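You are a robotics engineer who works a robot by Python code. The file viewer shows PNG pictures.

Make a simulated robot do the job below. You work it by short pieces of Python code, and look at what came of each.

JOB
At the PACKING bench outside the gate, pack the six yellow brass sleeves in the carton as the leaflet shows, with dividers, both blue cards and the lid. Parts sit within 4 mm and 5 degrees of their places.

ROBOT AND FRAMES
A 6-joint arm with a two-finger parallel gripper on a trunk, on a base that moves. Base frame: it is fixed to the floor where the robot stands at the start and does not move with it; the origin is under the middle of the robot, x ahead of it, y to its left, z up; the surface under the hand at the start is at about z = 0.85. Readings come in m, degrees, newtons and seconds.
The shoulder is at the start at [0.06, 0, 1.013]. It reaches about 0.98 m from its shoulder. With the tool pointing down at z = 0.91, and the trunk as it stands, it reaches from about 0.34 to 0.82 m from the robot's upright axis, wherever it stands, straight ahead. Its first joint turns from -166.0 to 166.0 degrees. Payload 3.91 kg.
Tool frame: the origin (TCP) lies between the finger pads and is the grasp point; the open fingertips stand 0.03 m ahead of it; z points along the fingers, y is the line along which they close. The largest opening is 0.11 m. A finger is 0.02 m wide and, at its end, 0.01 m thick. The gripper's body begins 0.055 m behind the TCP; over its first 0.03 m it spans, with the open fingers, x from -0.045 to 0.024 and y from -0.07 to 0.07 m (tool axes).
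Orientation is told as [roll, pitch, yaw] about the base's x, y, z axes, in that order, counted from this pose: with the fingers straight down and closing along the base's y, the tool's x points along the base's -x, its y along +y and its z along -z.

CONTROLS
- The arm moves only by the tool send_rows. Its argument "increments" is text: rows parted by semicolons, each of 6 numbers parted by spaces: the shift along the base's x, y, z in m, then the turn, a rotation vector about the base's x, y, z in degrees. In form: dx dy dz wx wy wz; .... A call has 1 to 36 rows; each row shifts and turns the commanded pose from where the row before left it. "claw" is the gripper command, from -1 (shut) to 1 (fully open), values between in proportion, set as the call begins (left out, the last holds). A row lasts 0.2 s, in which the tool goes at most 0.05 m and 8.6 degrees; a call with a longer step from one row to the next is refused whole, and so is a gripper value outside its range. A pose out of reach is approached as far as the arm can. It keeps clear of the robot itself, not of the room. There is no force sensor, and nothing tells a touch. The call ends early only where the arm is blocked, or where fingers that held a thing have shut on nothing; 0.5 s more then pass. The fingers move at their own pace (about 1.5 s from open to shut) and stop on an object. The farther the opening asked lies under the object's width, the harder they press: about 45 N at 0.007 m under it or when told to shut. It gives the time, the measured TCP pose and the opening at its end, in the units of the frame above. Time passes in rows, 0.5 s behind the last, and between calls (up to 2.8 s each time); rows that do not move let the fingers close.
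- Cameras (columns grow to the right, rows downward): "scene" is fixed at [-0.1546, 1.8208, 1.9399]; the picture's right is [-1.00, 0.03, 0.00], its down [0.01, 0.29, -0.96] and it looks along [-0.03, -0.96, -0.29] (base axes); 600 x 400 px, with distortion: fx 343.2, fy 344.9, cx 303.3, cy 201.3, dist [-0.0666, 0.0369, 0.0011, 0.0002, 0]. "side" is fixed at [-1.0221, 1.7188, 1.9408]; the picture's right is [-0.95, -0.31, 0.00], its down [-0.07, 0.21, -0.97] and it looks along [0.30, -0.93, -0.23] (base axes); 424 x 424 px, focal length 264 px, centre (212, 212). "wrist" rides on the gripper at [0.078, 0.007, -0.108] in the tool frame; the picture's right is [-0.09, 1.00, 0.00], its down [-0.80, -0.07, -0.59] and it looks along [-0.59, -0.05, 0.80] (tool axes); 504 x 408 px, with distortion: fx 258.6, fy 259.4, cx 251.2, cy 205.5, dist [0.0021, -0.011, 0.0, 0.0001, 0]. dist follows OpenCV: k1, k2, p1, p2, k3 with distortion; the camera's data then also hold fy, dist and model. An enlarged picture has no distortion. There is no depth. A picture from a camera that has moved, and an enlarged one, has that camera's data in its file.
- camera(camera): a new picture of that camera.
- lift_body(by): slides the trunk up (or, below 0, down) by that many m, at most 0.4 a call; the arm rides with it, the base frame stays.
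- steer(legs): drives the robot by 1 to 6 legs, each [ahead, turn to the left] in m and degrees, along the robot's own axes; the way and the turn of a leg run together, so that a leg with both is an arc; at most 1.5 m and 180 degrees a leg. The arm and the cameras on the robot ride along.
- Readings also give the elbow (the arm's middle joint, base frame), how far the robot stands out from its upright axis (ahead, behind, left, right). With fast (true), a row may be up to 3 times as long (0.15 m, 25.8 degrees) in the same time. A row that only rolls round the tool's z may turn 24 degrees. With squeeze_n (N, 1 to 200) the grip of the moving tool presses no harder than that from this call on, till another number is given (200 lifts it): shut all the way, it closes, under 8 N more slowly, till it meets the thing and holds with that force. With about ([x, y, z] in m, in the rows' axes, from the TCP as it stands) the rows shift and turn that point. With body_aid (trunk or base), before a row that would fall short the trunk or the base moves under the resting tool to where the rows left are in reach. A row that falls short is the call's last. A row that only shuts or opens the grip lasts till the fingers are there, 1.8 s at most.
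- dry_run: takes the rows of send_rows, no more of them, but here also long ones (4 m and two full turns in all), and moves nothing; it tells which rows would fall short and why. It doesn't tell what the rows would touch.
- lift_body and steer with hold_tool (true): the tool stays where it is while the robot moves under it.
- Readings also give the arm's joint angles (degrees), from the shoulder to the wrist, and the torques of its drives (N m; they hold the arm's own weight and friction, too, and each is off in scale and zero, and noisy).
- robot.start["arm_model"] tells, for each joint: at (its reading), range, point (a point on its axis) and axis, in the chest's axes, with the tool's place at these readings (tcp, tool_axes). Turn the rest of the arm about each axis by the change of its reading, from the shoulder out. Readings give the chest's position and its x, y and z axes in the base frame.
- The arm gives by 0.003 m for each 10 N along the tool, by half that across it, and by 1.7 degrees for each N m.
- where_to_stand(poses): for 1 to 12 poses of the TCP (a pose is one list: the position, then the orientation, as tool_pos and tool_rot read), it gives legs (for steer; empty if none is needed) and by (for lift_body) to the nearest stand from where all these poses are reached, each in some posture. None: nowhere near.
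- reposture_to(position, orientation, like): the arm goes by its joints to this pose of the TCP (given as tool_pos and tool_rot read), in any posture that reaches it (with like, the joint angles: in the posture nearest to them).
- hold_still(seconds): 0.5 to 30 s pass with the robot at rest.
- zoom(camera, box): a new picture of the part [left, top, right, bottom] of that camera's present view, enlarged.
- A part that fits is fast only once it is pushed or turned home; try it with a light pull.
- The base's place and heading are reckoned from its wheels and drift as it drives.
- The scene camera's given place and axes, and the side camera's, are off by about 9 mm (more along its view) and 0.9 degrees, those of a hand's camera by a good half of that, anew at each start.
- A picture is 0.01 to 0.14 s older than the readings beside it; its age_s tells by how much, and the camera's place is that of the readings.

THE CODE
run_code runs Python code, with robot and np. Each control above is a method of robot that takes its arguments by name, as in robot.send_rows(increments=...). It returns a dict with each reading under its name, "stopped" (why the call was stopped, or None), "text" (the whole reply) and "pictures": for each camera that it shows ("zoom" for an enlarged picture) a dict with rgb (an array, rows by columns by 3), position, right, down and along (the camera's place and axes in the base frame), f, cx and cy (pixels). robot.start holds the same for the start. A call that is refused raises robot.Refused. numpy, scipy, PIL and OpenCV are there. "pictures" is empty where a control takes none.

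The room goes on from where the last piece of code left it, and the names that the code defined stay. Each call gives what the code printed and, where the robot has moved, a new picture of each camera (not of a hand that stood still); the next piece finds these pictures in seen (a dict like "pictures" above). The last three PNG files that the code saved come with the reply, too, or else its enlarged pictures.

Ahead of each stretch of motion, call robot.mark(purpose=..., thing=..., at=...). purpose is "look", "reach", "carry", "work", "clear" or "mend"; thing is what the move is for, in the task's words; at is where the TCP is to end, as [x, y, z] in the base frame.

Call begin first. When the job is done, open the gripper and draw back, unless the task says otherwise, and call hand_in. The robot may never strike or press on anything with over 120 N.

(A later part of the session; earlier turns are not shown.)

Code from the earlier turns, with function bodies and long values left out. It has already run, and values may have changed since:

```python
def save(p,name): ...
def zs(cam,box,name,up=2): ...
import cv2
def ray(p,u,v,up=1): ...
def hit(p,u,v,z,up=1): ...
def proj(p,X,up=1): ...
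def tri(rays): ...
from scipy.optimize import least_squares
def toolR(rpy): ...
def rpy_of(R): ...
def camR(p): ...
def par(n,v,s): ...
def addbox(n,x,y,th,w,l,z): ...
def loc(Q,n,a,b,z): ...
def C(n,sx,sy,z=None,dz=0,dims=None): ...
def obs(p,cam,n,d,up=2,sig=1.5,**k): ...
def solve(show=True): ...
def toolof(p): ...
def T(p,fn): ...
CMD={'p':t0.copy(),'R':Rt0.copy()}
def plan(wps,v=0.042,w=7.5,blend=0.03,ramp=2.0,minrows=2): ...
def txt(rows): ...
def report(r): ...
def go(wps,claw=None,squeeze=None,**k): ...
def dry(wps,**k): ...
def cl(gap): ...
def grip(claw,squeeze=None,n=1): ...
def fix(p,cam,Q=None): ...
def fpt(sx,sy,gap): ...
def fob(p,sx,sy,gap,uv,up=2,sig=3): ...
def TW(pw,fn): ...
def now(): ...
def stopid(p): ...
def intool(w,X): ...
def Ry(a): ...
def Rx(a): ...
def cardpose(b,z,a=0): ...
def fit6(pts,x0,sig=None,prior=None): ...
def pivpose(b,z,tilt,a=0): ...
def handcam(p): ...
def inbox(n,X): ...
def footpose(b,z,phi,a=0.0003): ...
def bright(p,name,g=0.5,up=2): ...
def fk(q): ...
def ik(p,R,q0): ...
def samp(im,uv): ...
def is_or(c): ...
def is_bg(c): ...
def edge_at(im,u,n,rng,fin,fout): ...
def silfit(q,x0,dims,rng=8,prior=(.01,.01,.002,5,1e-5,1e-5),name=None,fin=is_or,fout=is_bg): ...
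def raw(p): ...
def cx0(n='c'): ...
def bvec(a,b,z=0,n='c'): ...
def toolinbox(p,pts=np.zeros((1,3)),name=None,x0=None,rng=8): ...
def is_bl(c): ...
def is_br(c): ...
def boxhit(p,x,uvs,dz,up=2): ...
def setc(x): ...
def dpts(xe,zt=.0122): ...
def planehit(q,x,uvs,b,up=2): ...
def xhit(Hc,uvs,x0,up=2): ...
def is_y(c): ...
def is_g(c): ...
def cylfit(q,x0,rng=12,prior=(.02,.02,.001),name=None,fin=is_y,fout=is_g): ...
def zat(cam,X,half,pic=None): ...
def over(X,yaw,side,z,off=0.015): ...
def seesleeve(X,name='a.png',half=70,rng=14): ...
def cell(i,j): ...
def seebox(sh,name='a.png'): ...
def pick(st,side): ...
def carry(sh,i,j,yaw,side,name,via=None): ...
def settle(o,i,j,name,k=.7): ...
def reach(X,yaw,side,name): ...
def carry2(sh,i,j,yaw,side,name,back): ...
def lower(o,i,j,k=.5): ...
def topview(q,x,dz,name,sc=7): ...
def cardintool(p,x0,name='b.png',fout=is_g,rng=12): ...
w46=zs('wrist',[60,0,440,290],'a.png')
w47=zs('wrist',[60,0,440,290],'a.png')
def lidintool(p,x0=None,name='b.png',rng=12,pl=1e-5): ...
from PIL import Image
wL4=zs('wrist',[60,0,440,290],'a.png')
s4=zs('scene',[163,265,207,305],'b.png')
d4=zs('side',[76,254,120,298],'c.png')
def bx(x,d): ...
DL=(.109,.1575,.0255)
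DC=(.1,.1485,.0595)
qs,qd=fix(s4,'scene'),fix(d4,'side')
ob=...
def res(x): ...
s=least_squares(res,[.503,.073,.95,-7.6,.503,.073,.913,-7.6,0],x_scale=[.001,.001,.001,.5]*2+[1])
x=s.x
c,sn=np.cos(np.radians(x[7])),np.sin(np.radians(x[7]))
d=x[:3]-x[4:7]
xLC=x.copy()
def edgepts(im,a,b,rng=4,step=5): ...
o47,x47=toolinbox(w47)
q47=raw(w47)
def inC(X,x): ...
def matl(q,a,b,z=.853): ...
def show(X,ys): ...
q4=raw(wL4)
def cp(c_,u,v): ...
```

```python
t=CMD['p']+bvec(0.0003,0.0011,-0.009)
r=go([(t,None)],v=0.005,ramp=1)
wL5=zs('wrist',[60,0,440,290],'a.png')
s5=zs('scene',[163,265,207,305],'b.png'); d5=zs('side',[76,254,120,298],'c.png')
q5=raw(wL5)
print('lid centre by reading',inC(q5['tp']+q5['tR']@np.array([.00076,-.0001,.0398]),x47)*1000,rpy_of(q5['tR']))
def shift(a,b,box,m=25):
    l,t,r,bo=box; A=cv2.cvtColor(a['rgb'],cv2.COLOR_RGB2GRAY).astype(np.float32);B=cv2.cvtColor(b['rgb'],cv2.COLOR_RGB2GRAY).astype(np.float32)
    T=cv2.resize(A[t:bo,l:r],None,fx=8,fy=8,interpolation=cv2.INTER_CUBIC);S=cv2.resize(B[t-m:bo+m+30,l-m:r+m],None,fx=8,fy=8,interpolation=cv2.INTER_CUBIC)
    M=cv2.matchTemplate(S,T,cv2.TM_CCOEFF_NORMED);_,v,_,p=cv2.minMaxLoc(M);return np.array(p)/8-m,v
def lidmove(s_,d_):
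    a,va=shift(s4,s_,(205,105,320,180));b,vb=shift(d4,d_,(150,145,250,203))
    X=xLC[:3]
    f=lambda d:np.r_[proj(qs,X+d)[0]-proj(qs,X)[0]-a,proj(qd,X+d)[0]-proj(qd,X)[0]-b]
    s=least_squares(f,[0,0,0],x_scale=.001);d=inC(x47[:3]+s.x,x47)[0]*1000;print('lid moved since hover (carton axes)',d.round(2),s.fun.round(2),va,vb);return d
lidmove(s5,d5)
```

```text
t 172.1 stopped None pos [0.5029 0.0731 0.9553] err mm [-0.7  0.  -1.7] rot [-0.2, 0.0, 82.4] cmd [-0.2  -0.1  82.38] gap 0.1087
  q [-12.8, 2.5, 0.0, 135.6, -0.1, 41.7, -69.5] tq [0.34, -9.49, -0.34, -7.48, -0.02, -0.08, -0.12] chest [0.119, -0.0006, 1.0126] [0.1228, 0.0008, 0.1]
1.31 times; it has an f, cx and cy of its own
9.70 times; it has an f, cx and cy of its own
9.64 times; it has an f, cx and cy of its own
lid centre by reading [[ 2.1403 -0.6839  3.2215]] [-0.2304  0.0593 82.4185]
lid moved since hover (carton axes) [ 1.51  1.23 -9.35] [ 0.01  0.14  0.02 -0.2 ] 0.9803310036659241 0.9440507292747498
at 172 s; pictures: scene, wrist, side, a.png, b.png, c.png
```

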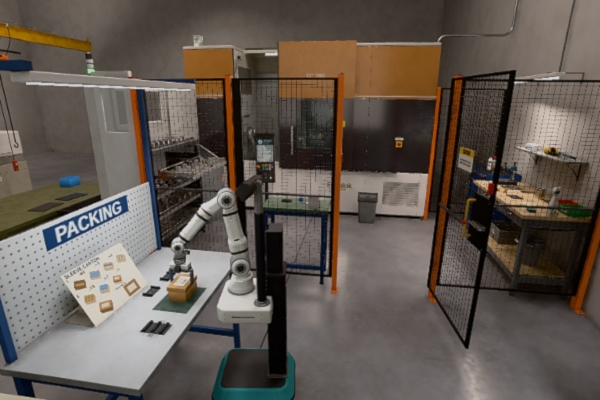

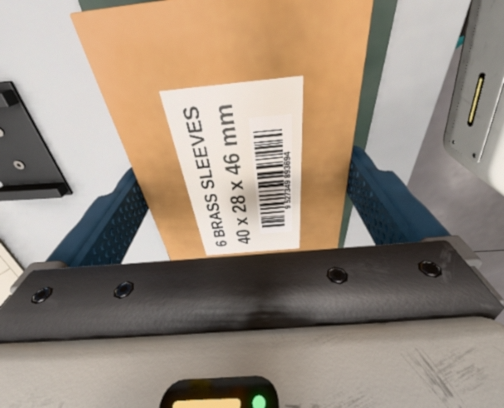

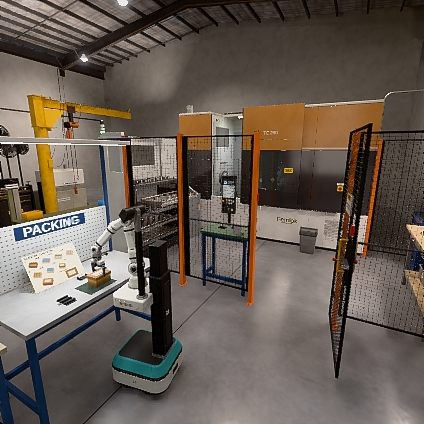

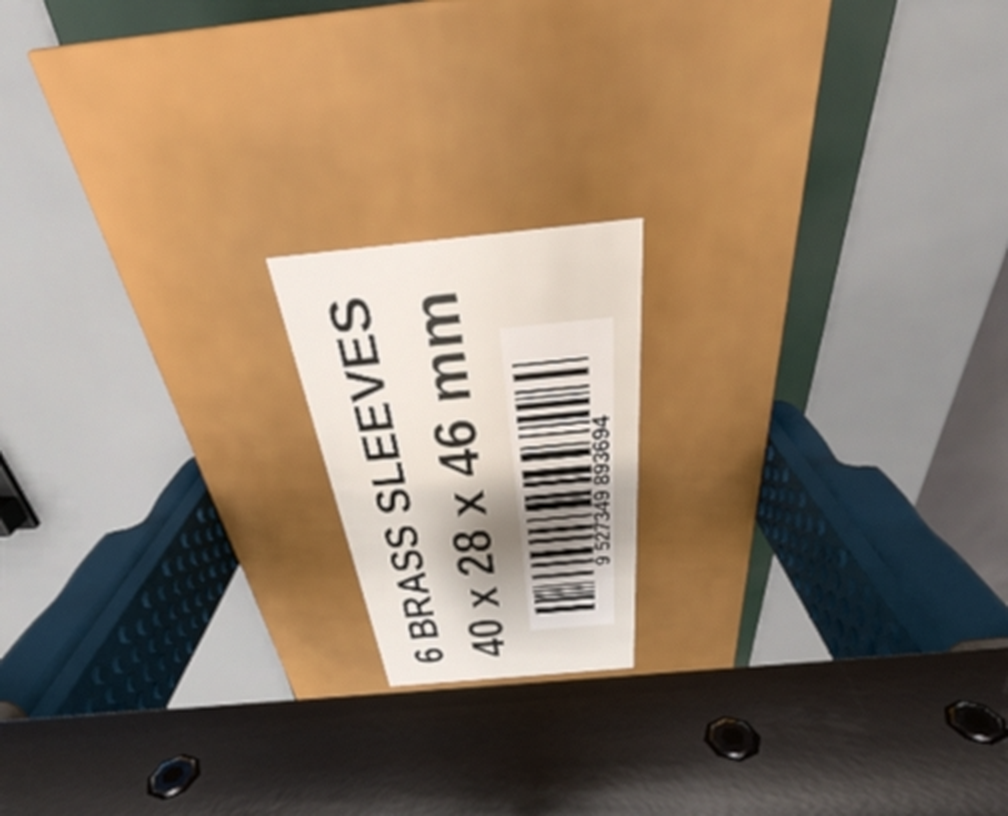

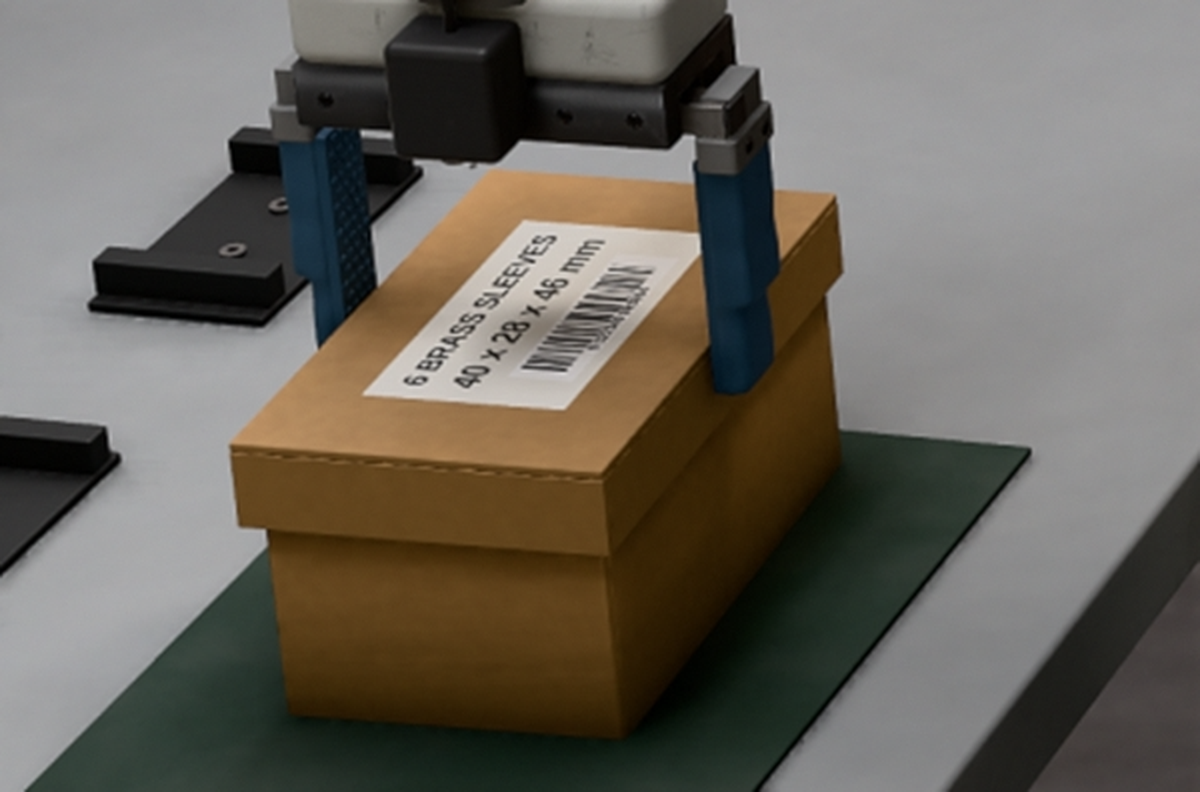

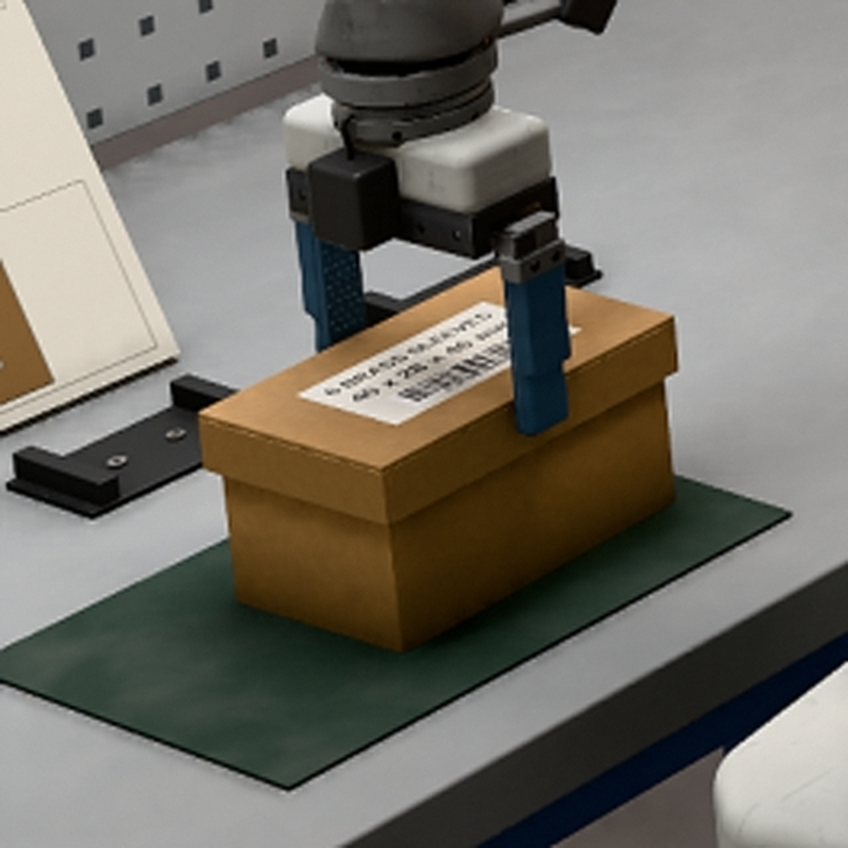

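```python
t1=CMD['p']+bvec(-0.0008,0.0001,-0.0012); t2=t1+[0,0,-0.0058]
r=go([(t1,None),(t2,None)],v=0.0016,ramp=1,blend=0.0005)
wL6=zs('wrist',[60,0,440,290],'a.png')
s6=zs('scene',[163,265,207,305],'b.png'); d6=zs('side',[76,254,120,298],'c.png')
lidmove(s6,d6)
print(shift(wL4,wL6,(140,115,320,300),m=10))
```

```text
t 173.6 stopped None pos [0.5014 0.0737 0.9493] err mm [-1.5  0.4 -0.7] rot [-0.2, 0.0, 82.4] cmd [-0.2  -0.1  82.38] gap 0.1087
  q [-13.0, 3.1, 0.0, 136.1, -0.1, 40.7, -69.4] tq [0.48, -9.34, -0.25, -7.36, 0.07, -0.1, -0.13] chest [0.1189, -0.0008, 1.0126] [0.1228, 0.0008, 0.1]
1.31 times; it has an f, cx and cy of its own
9.70 times; it has an f, cx and cy of its own
9.64 times; it has an f, cx and cy of its own
lid moved since hover (carton axes) [  0.75   1.55 -15.31] [ 0.01  0.13  0.02 -0.18] 0.9673463106155396 0.9420108795166016
(array([0., 0.]), 0.9991918206214905)
at 174 s; pictures: scene, wrist, side, a.png, b.png, c.png
```

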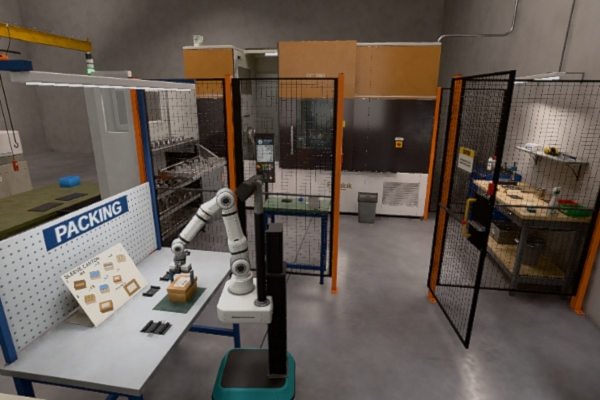

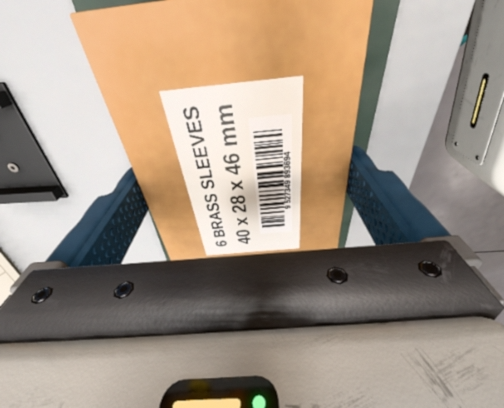

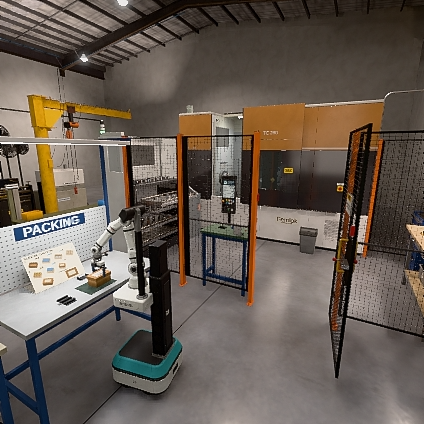

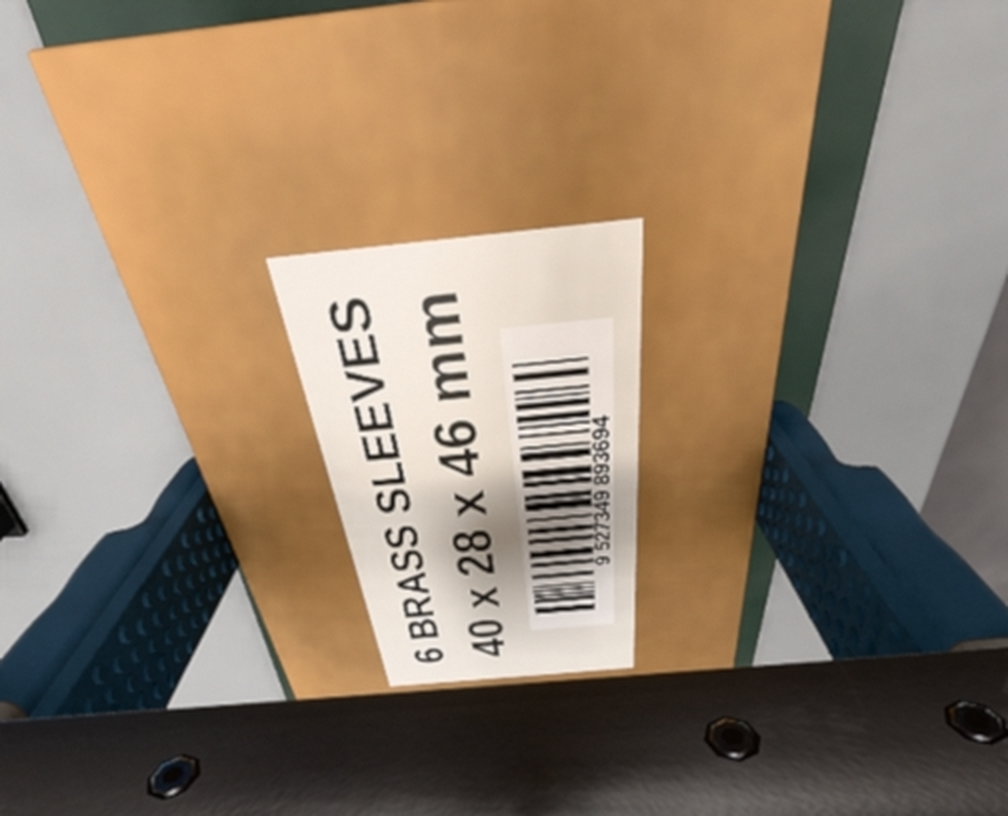

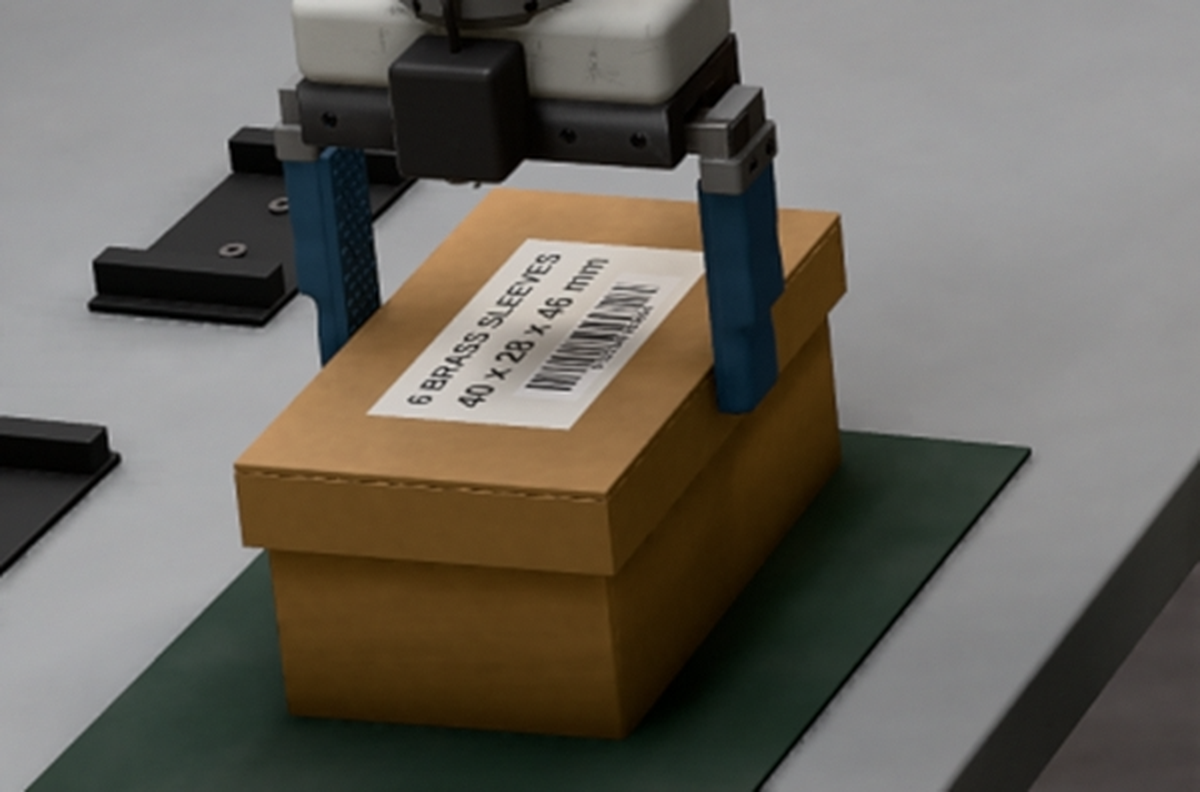

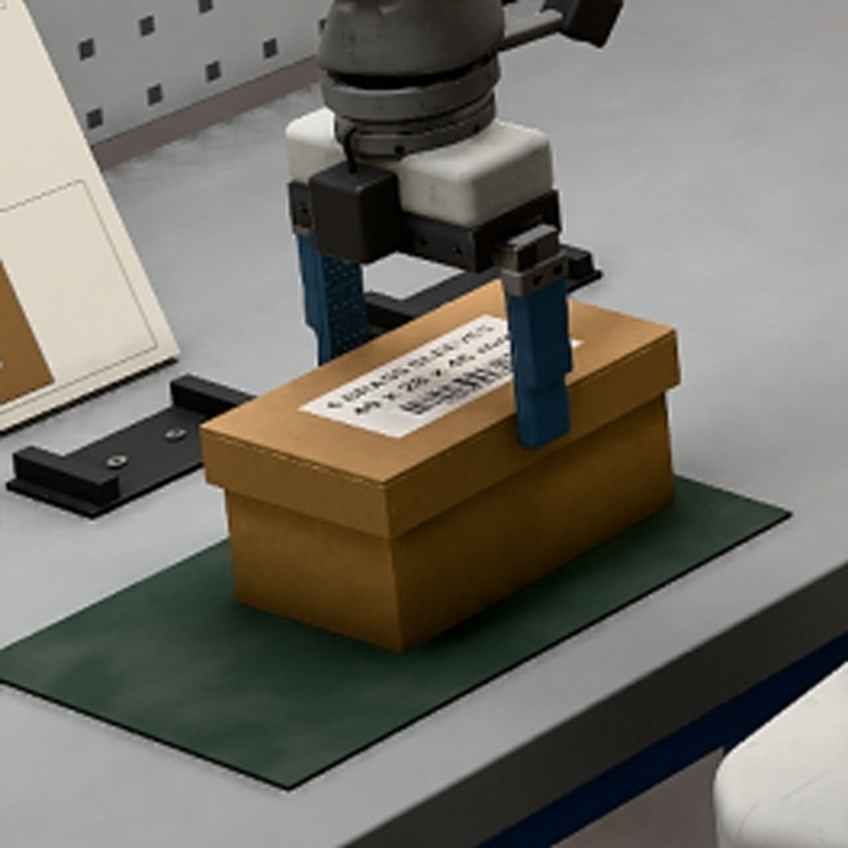

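```python
t=CMD['p']+np.array([0,0,-0.022])
robot.mark(purpose='work',thing='lid',at=[float(t[0]),float(t[1]),0.930])
r=go([(t,None)],v=0.004,ramp=2)
wL7=zs('wrist',[60,0,440,290],'a.png')
s7=zs('scene',[163,265,207,305],'b.png'); d7=zs('side',[76,254,120,298],'c.png')
def shift(a,b,box,m=25,ex=50):
    l,t,r,bo=box; A=cv2.cvtColor(a['rgb'],cv2.COLOR_RGB2GRAY).astype(np.float32);B=cv2.cvtColor(b['rgb'],cv2.COLOR_RGB2GRAY).astype(np.float32)
    T=cv2.resize(A[t:bo,l:r],None,fx=8,fy=8,interpolation=cv2.INTER_CUBIC);S=cv2.resize(B[t-m:bo+m+ex,l-m:r+m],None,fx=8,fy=8,interpolation=cv2.INTER_CUBIC)
    M=cv2.matchTemplate(S,T,cv2.TM_CCOEFF_NORMED);_,v,_,p=cv2.minMaxLoc(M);return np.array(p)/8-m,v
lidmove(s7,d7)
print(shift(wL4,wL7,(140,115,320,300),m=10))
```

```text
t 175.4 stopped None pos [0.5021 0.0732 0.9286] err mm [-0.8 -0.1  0.6] rot [0.1, 0.0, 82.4] cmd [-0.2  -0.1  82.38] gap 0.1087
  q [-12.9, 5.9, 0.0, 137.2, 0.1, 37.1, -69.5] tq [-0.37, -9.55, -0.4, -6.45, -0.07, -0.57, -0.06] chest [0.1188, -0.0009, 1.0127] [0.1228, 0.0008, 0.1]
1.31 times; it has an f, cx and cy of its own
9.70 times; it has an f, cx and cy of its own
9.64 times; it has an f, cx and cy of its own
lid moved since hover (carton axes) [  0.35   1.71 -36.03] [ 0.    0.06  0.01 -0.08] 0.9235082268714905 0.9402825832366943
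(array([0., 0.]), 0.9949673414230347)
at 175 s; pictures: scene, wrist, side, a.png, b.png, c.png
```

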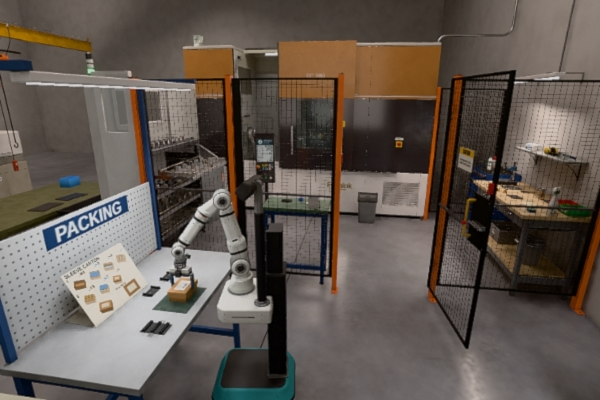

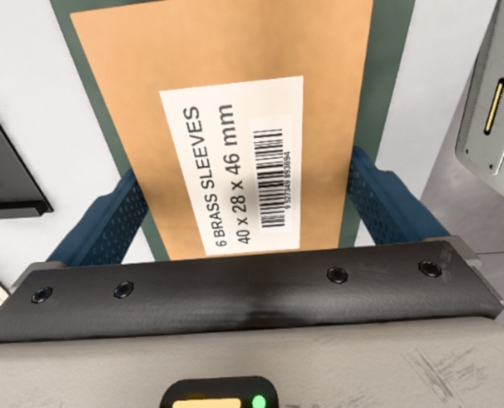

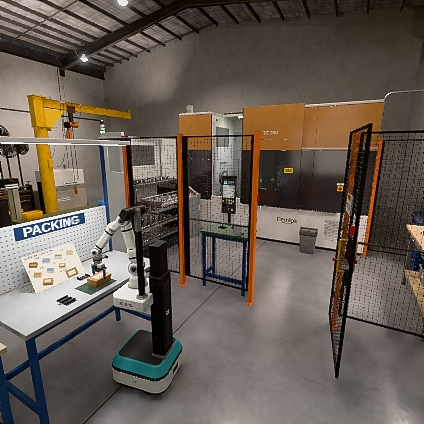

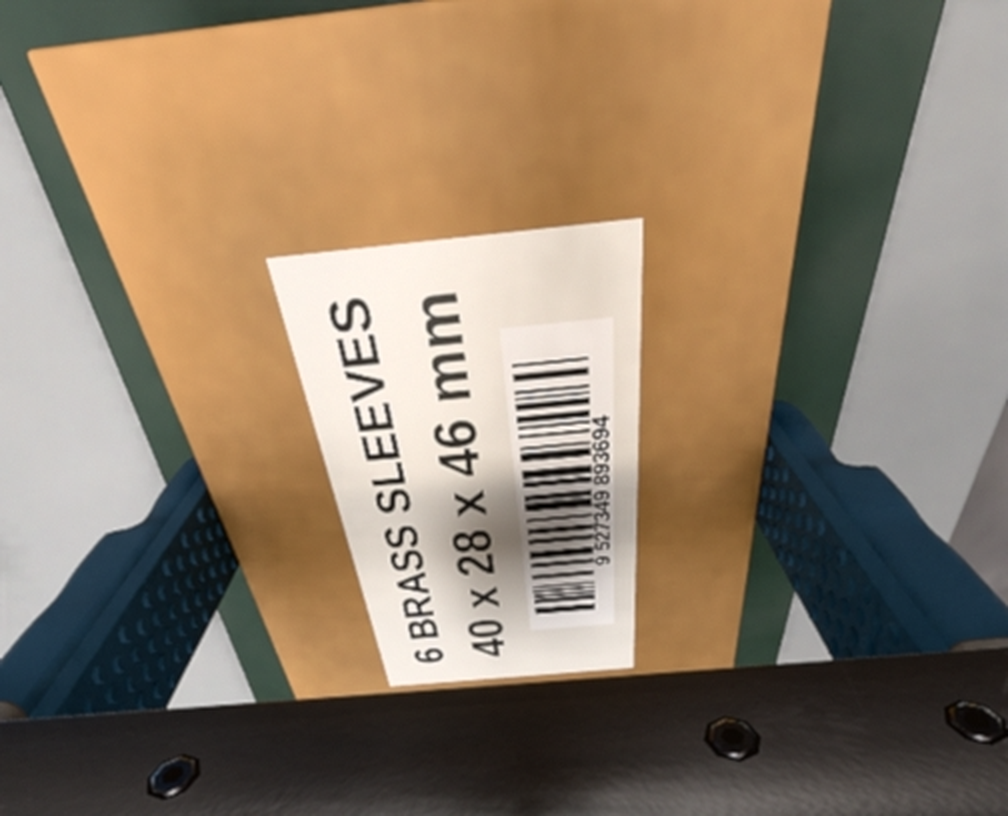

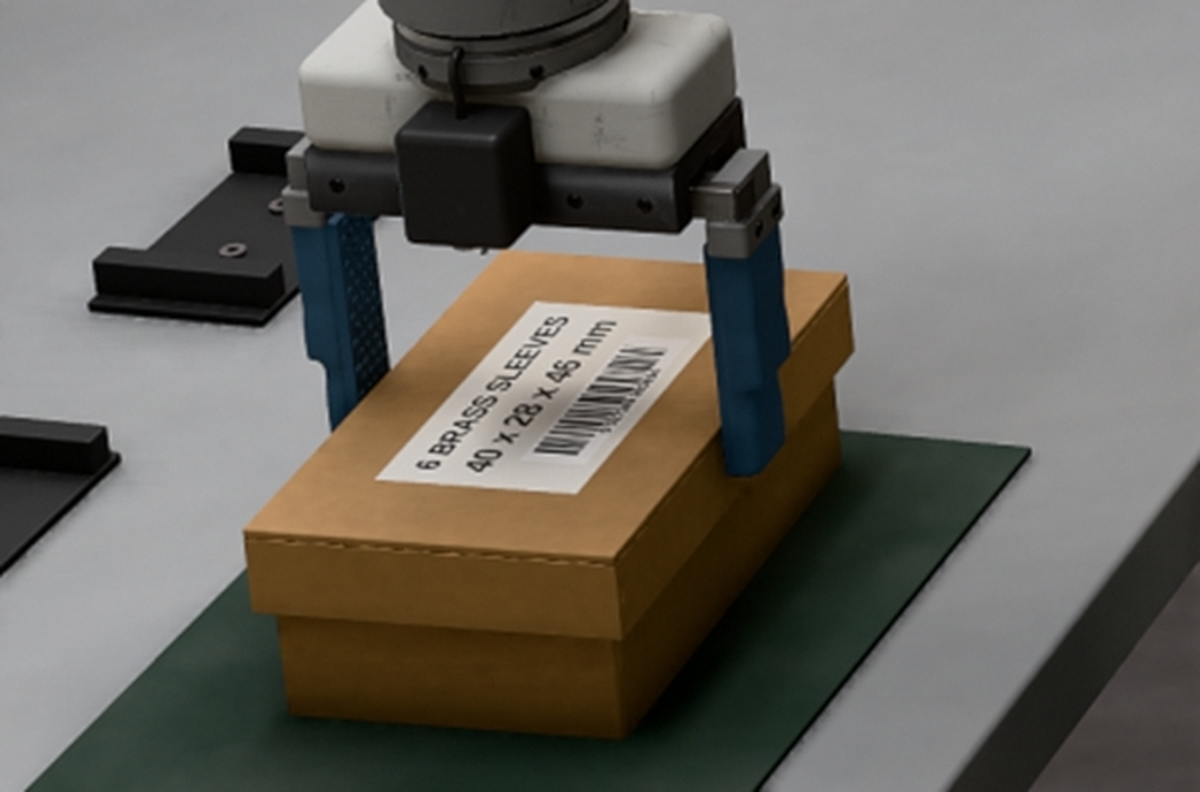

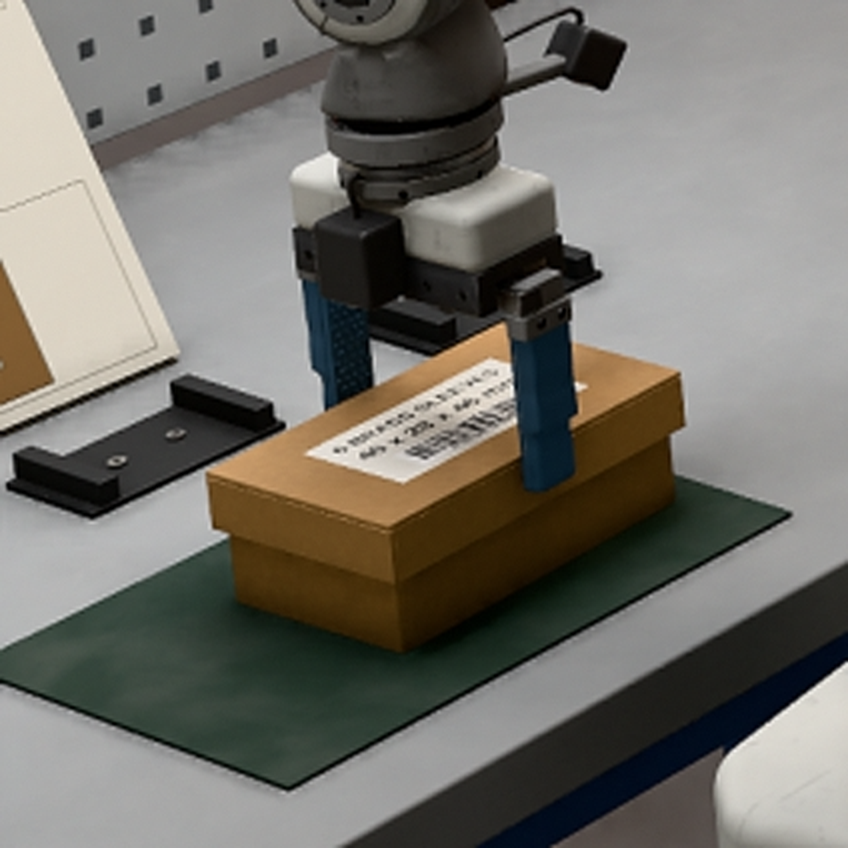

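```python
t=CMD['p']+np.array([0,0,-0.006])
r=go([(t,None)],v=0.002,ramp=1)
wL8=zs('wrist',[60,0,440,290],'a.png')
s8=zs('scene',[163,265,207,305],'b.png'); d8=zs('side',[76,254,120,298],'c.png')
lidmove(s8,d8)
print(shift(wL4,wL8,(140,115,320,300),m=10))
```

```text
t 176.6 stopped None pos [0.5018 0.0747 0.9277] err mm [-1.1  1.4  5.7] rot [0.1, 0.0, 82.4] cmd [-0.2  -0.1  82.38] gap 0.1087
  q [-12.9, 6.1, 0.0, 137.2, 0.1, 36.9, -69.5] tq [-0.53, -3.22, -0.36, -2.5, 0.02, -0.54, -0.07] chest [0.1196, -0.0015, 1.0126] [0.1228, 0.0008, 0.1]
1.31 times; it has an f, cx and cy of its own
9.70 times; it has an f, cx and cy of its own
9.64 times; it has an f, cx and cy of its own
lid moved since hover (carton axes) [  0.3    1.87 -37.09] [ 0.01  0.08  0.01 -0.12] 0.9264851808547974 0.9520173072814941
(array([0., 0.]), 0.9943681359291077)
at 177 s; pictures: scene, wrist, side, a.png, b.png, c.png
```

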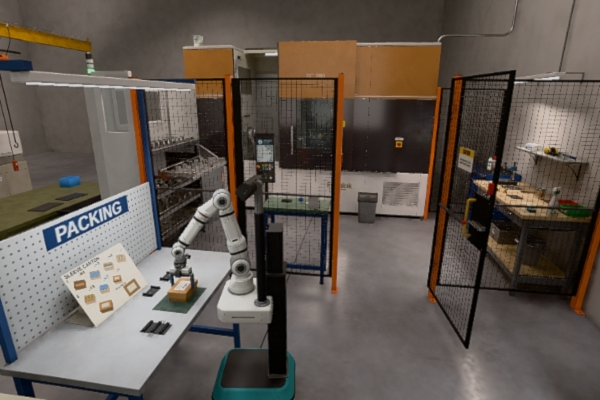

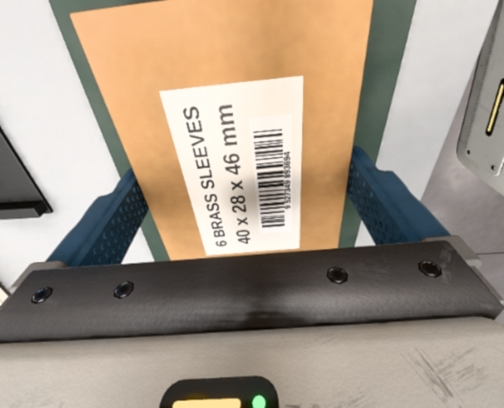

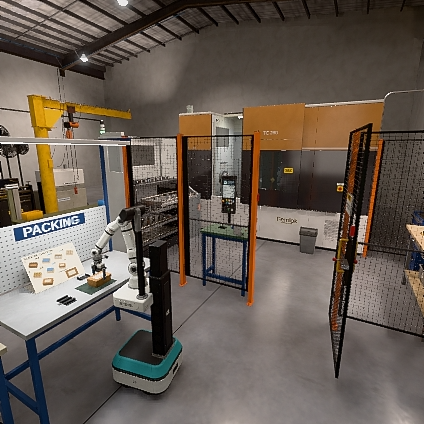

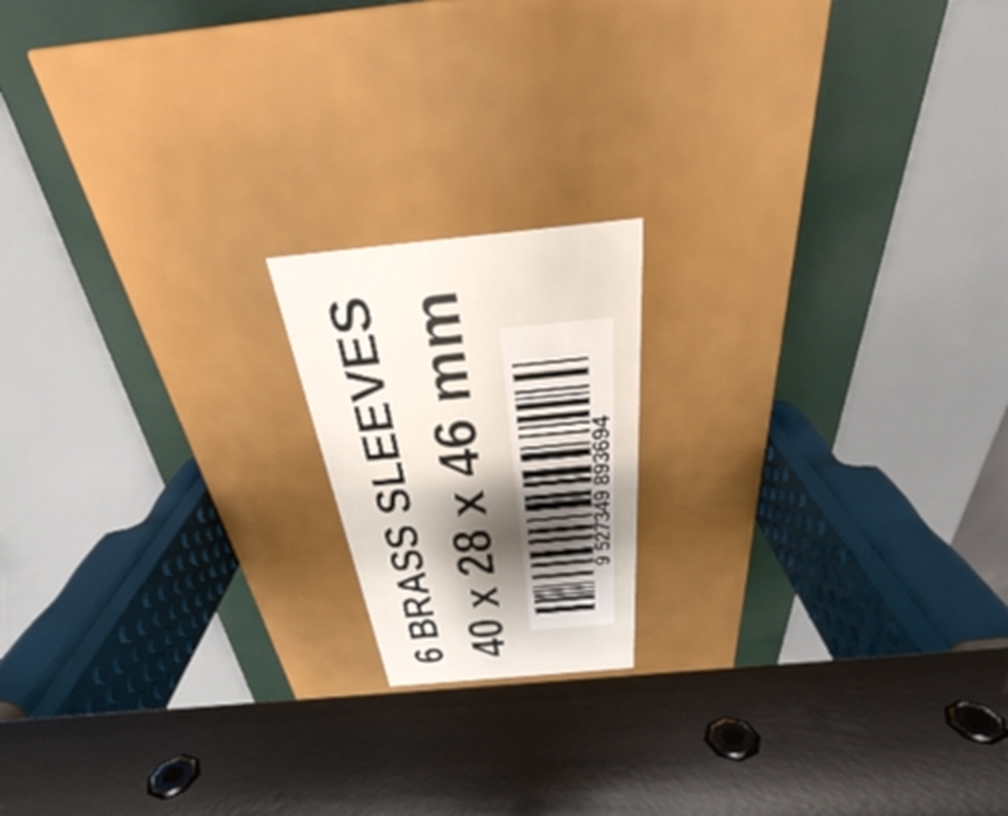

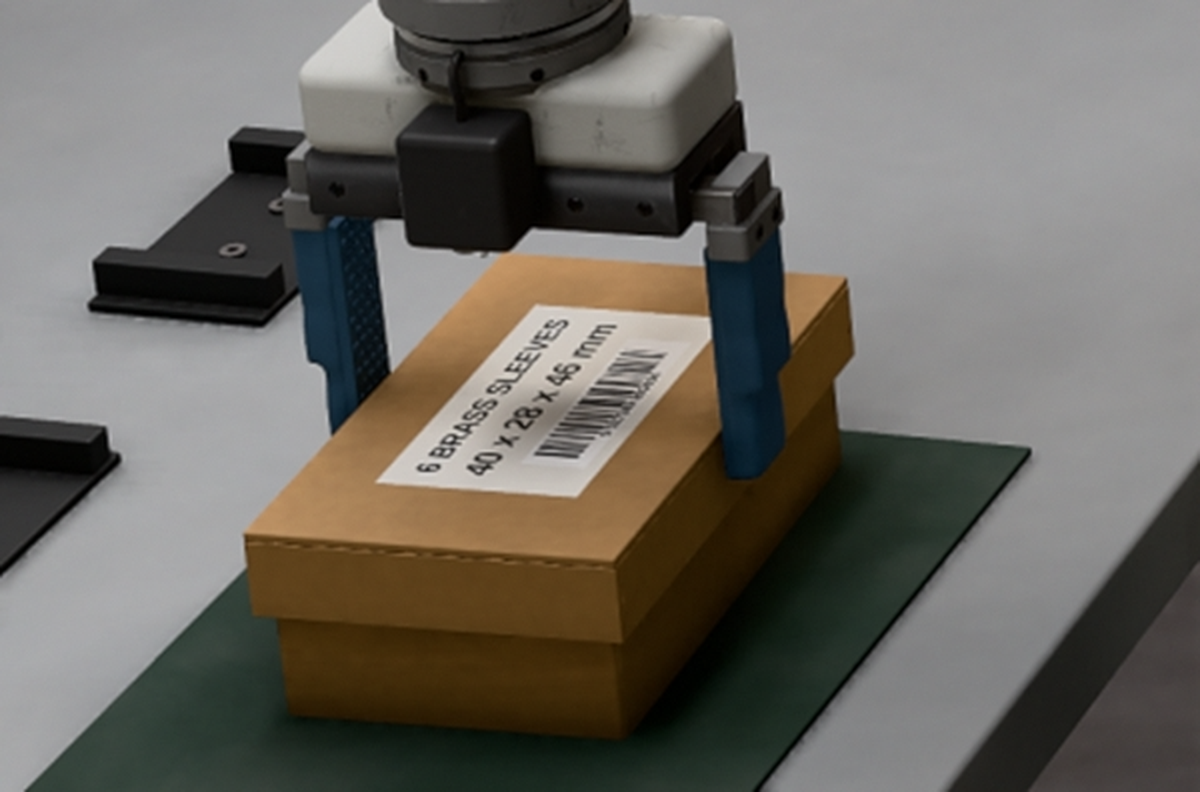

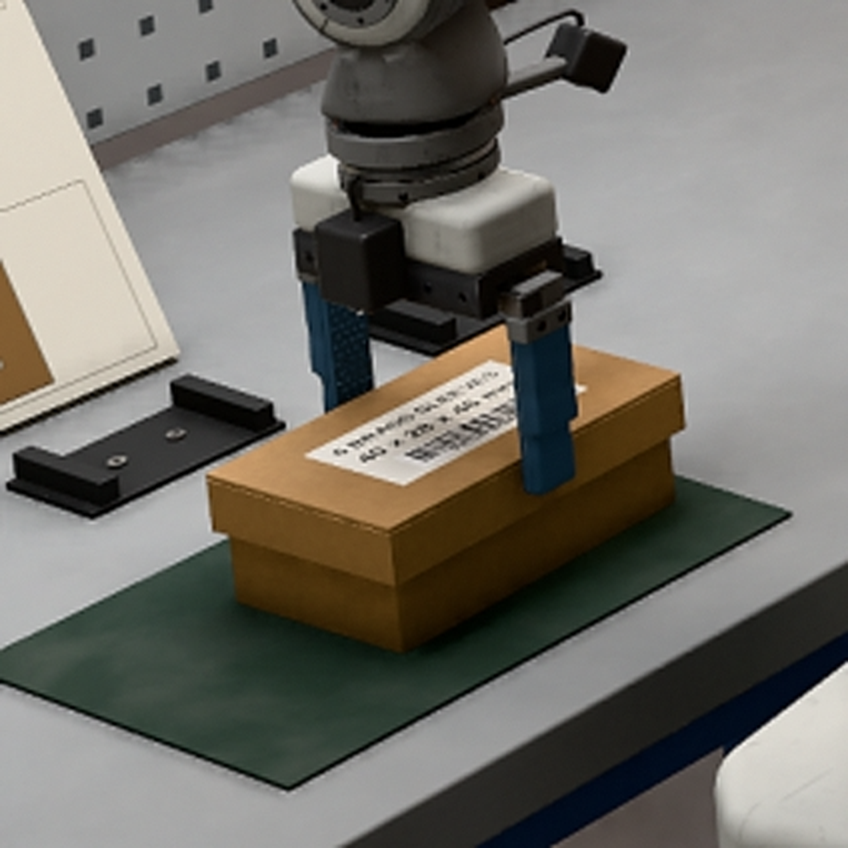

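```python
t=CMD['p']+np.array([0,0,0.0105])
robot.mark(purpose='work',thing='lid',at=[float(t[0]),float(t[1]),float(t[2])])
r=go([(t,None)],v=0.003,ramp=1)
s9=zs('scene',[163,265,207,305],'b.png'); d9=zs('side',[76,254,120,298],'c.png')
lidmove(s9,d9)
```

```text
t 177.9 stopped None pos [0.5018 0.0743 0.9333] err mm [-1.1  1.   0.8] rot [-0.2, 0.1, 82.4] cmd [-0.2  -0.1  82.38] gap 0.1087
  q [-13.0, 5.0, 0.0, 137.3, -0.1, 37.5, -69.3] tq [0.27, -9.7, -0.3, -7.51, -0.04, 0.03, -0.05] chest [0.1206, -0.001, 1.012] [0.1229, 0.0008, 0.1]
9.70 times; it has an f, cx and cy of its own
9.64 times; it has an f, cx and cy of its own
lid moved since hover (carton axes) [ -0.49   1.97 -31.99] [ 0.01  0.11  0.02 -0.16] 0.9391857981681824 0.952238917350769
at 178 s; pictures: scene, wrist, side, b.png, c.png
```

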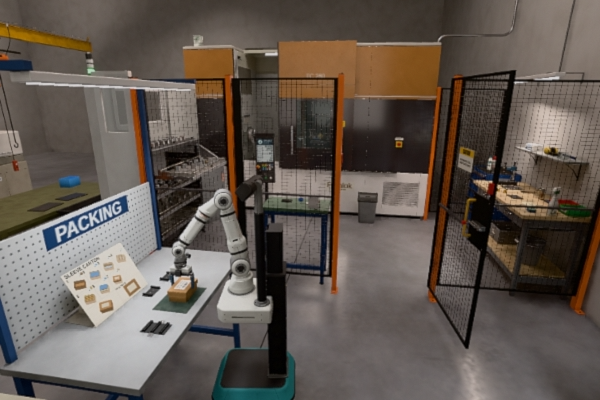

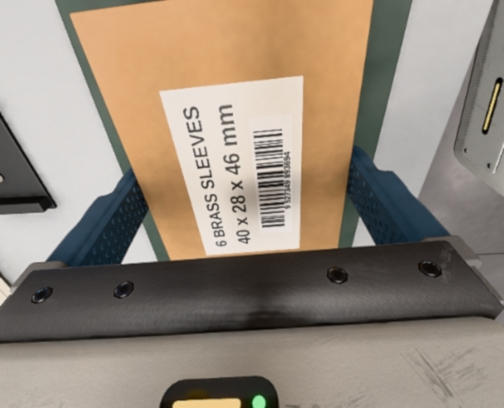

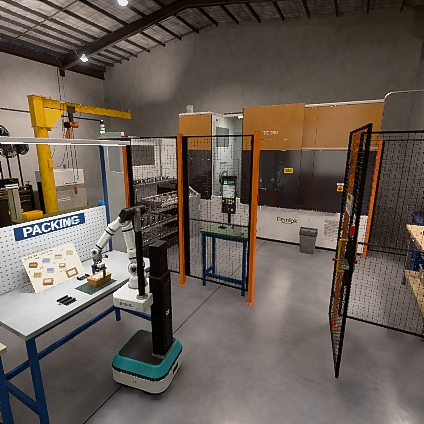

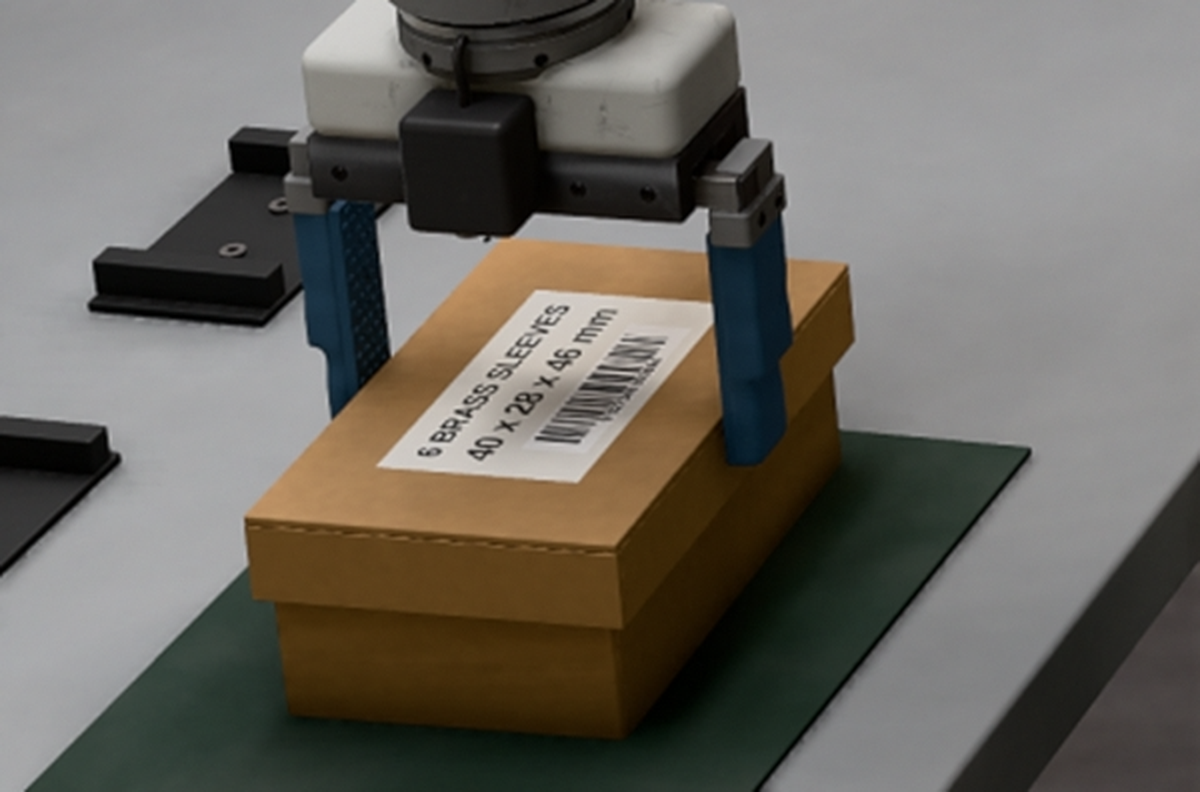

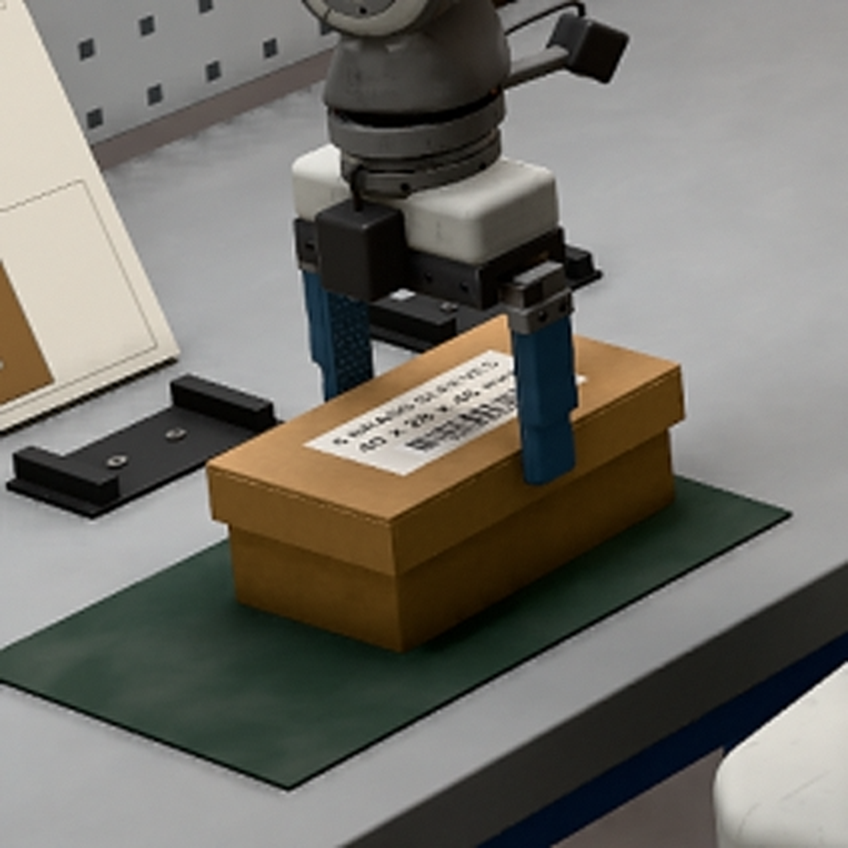

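```python
zs('scene',[58,240,152,330],'a.png'); zs('side',[16,238,90,298],'b.png');zs('scene',[95,268,150,322],'c.png');None
```

```text
4.28 times; it has an f, cx and cy of its own
5.73 times; it has an f, cx and cy of its own
7.11 times; it has an f, cx and cy of its own
at 178 s; pictures: a.png, b.png, c.png
```

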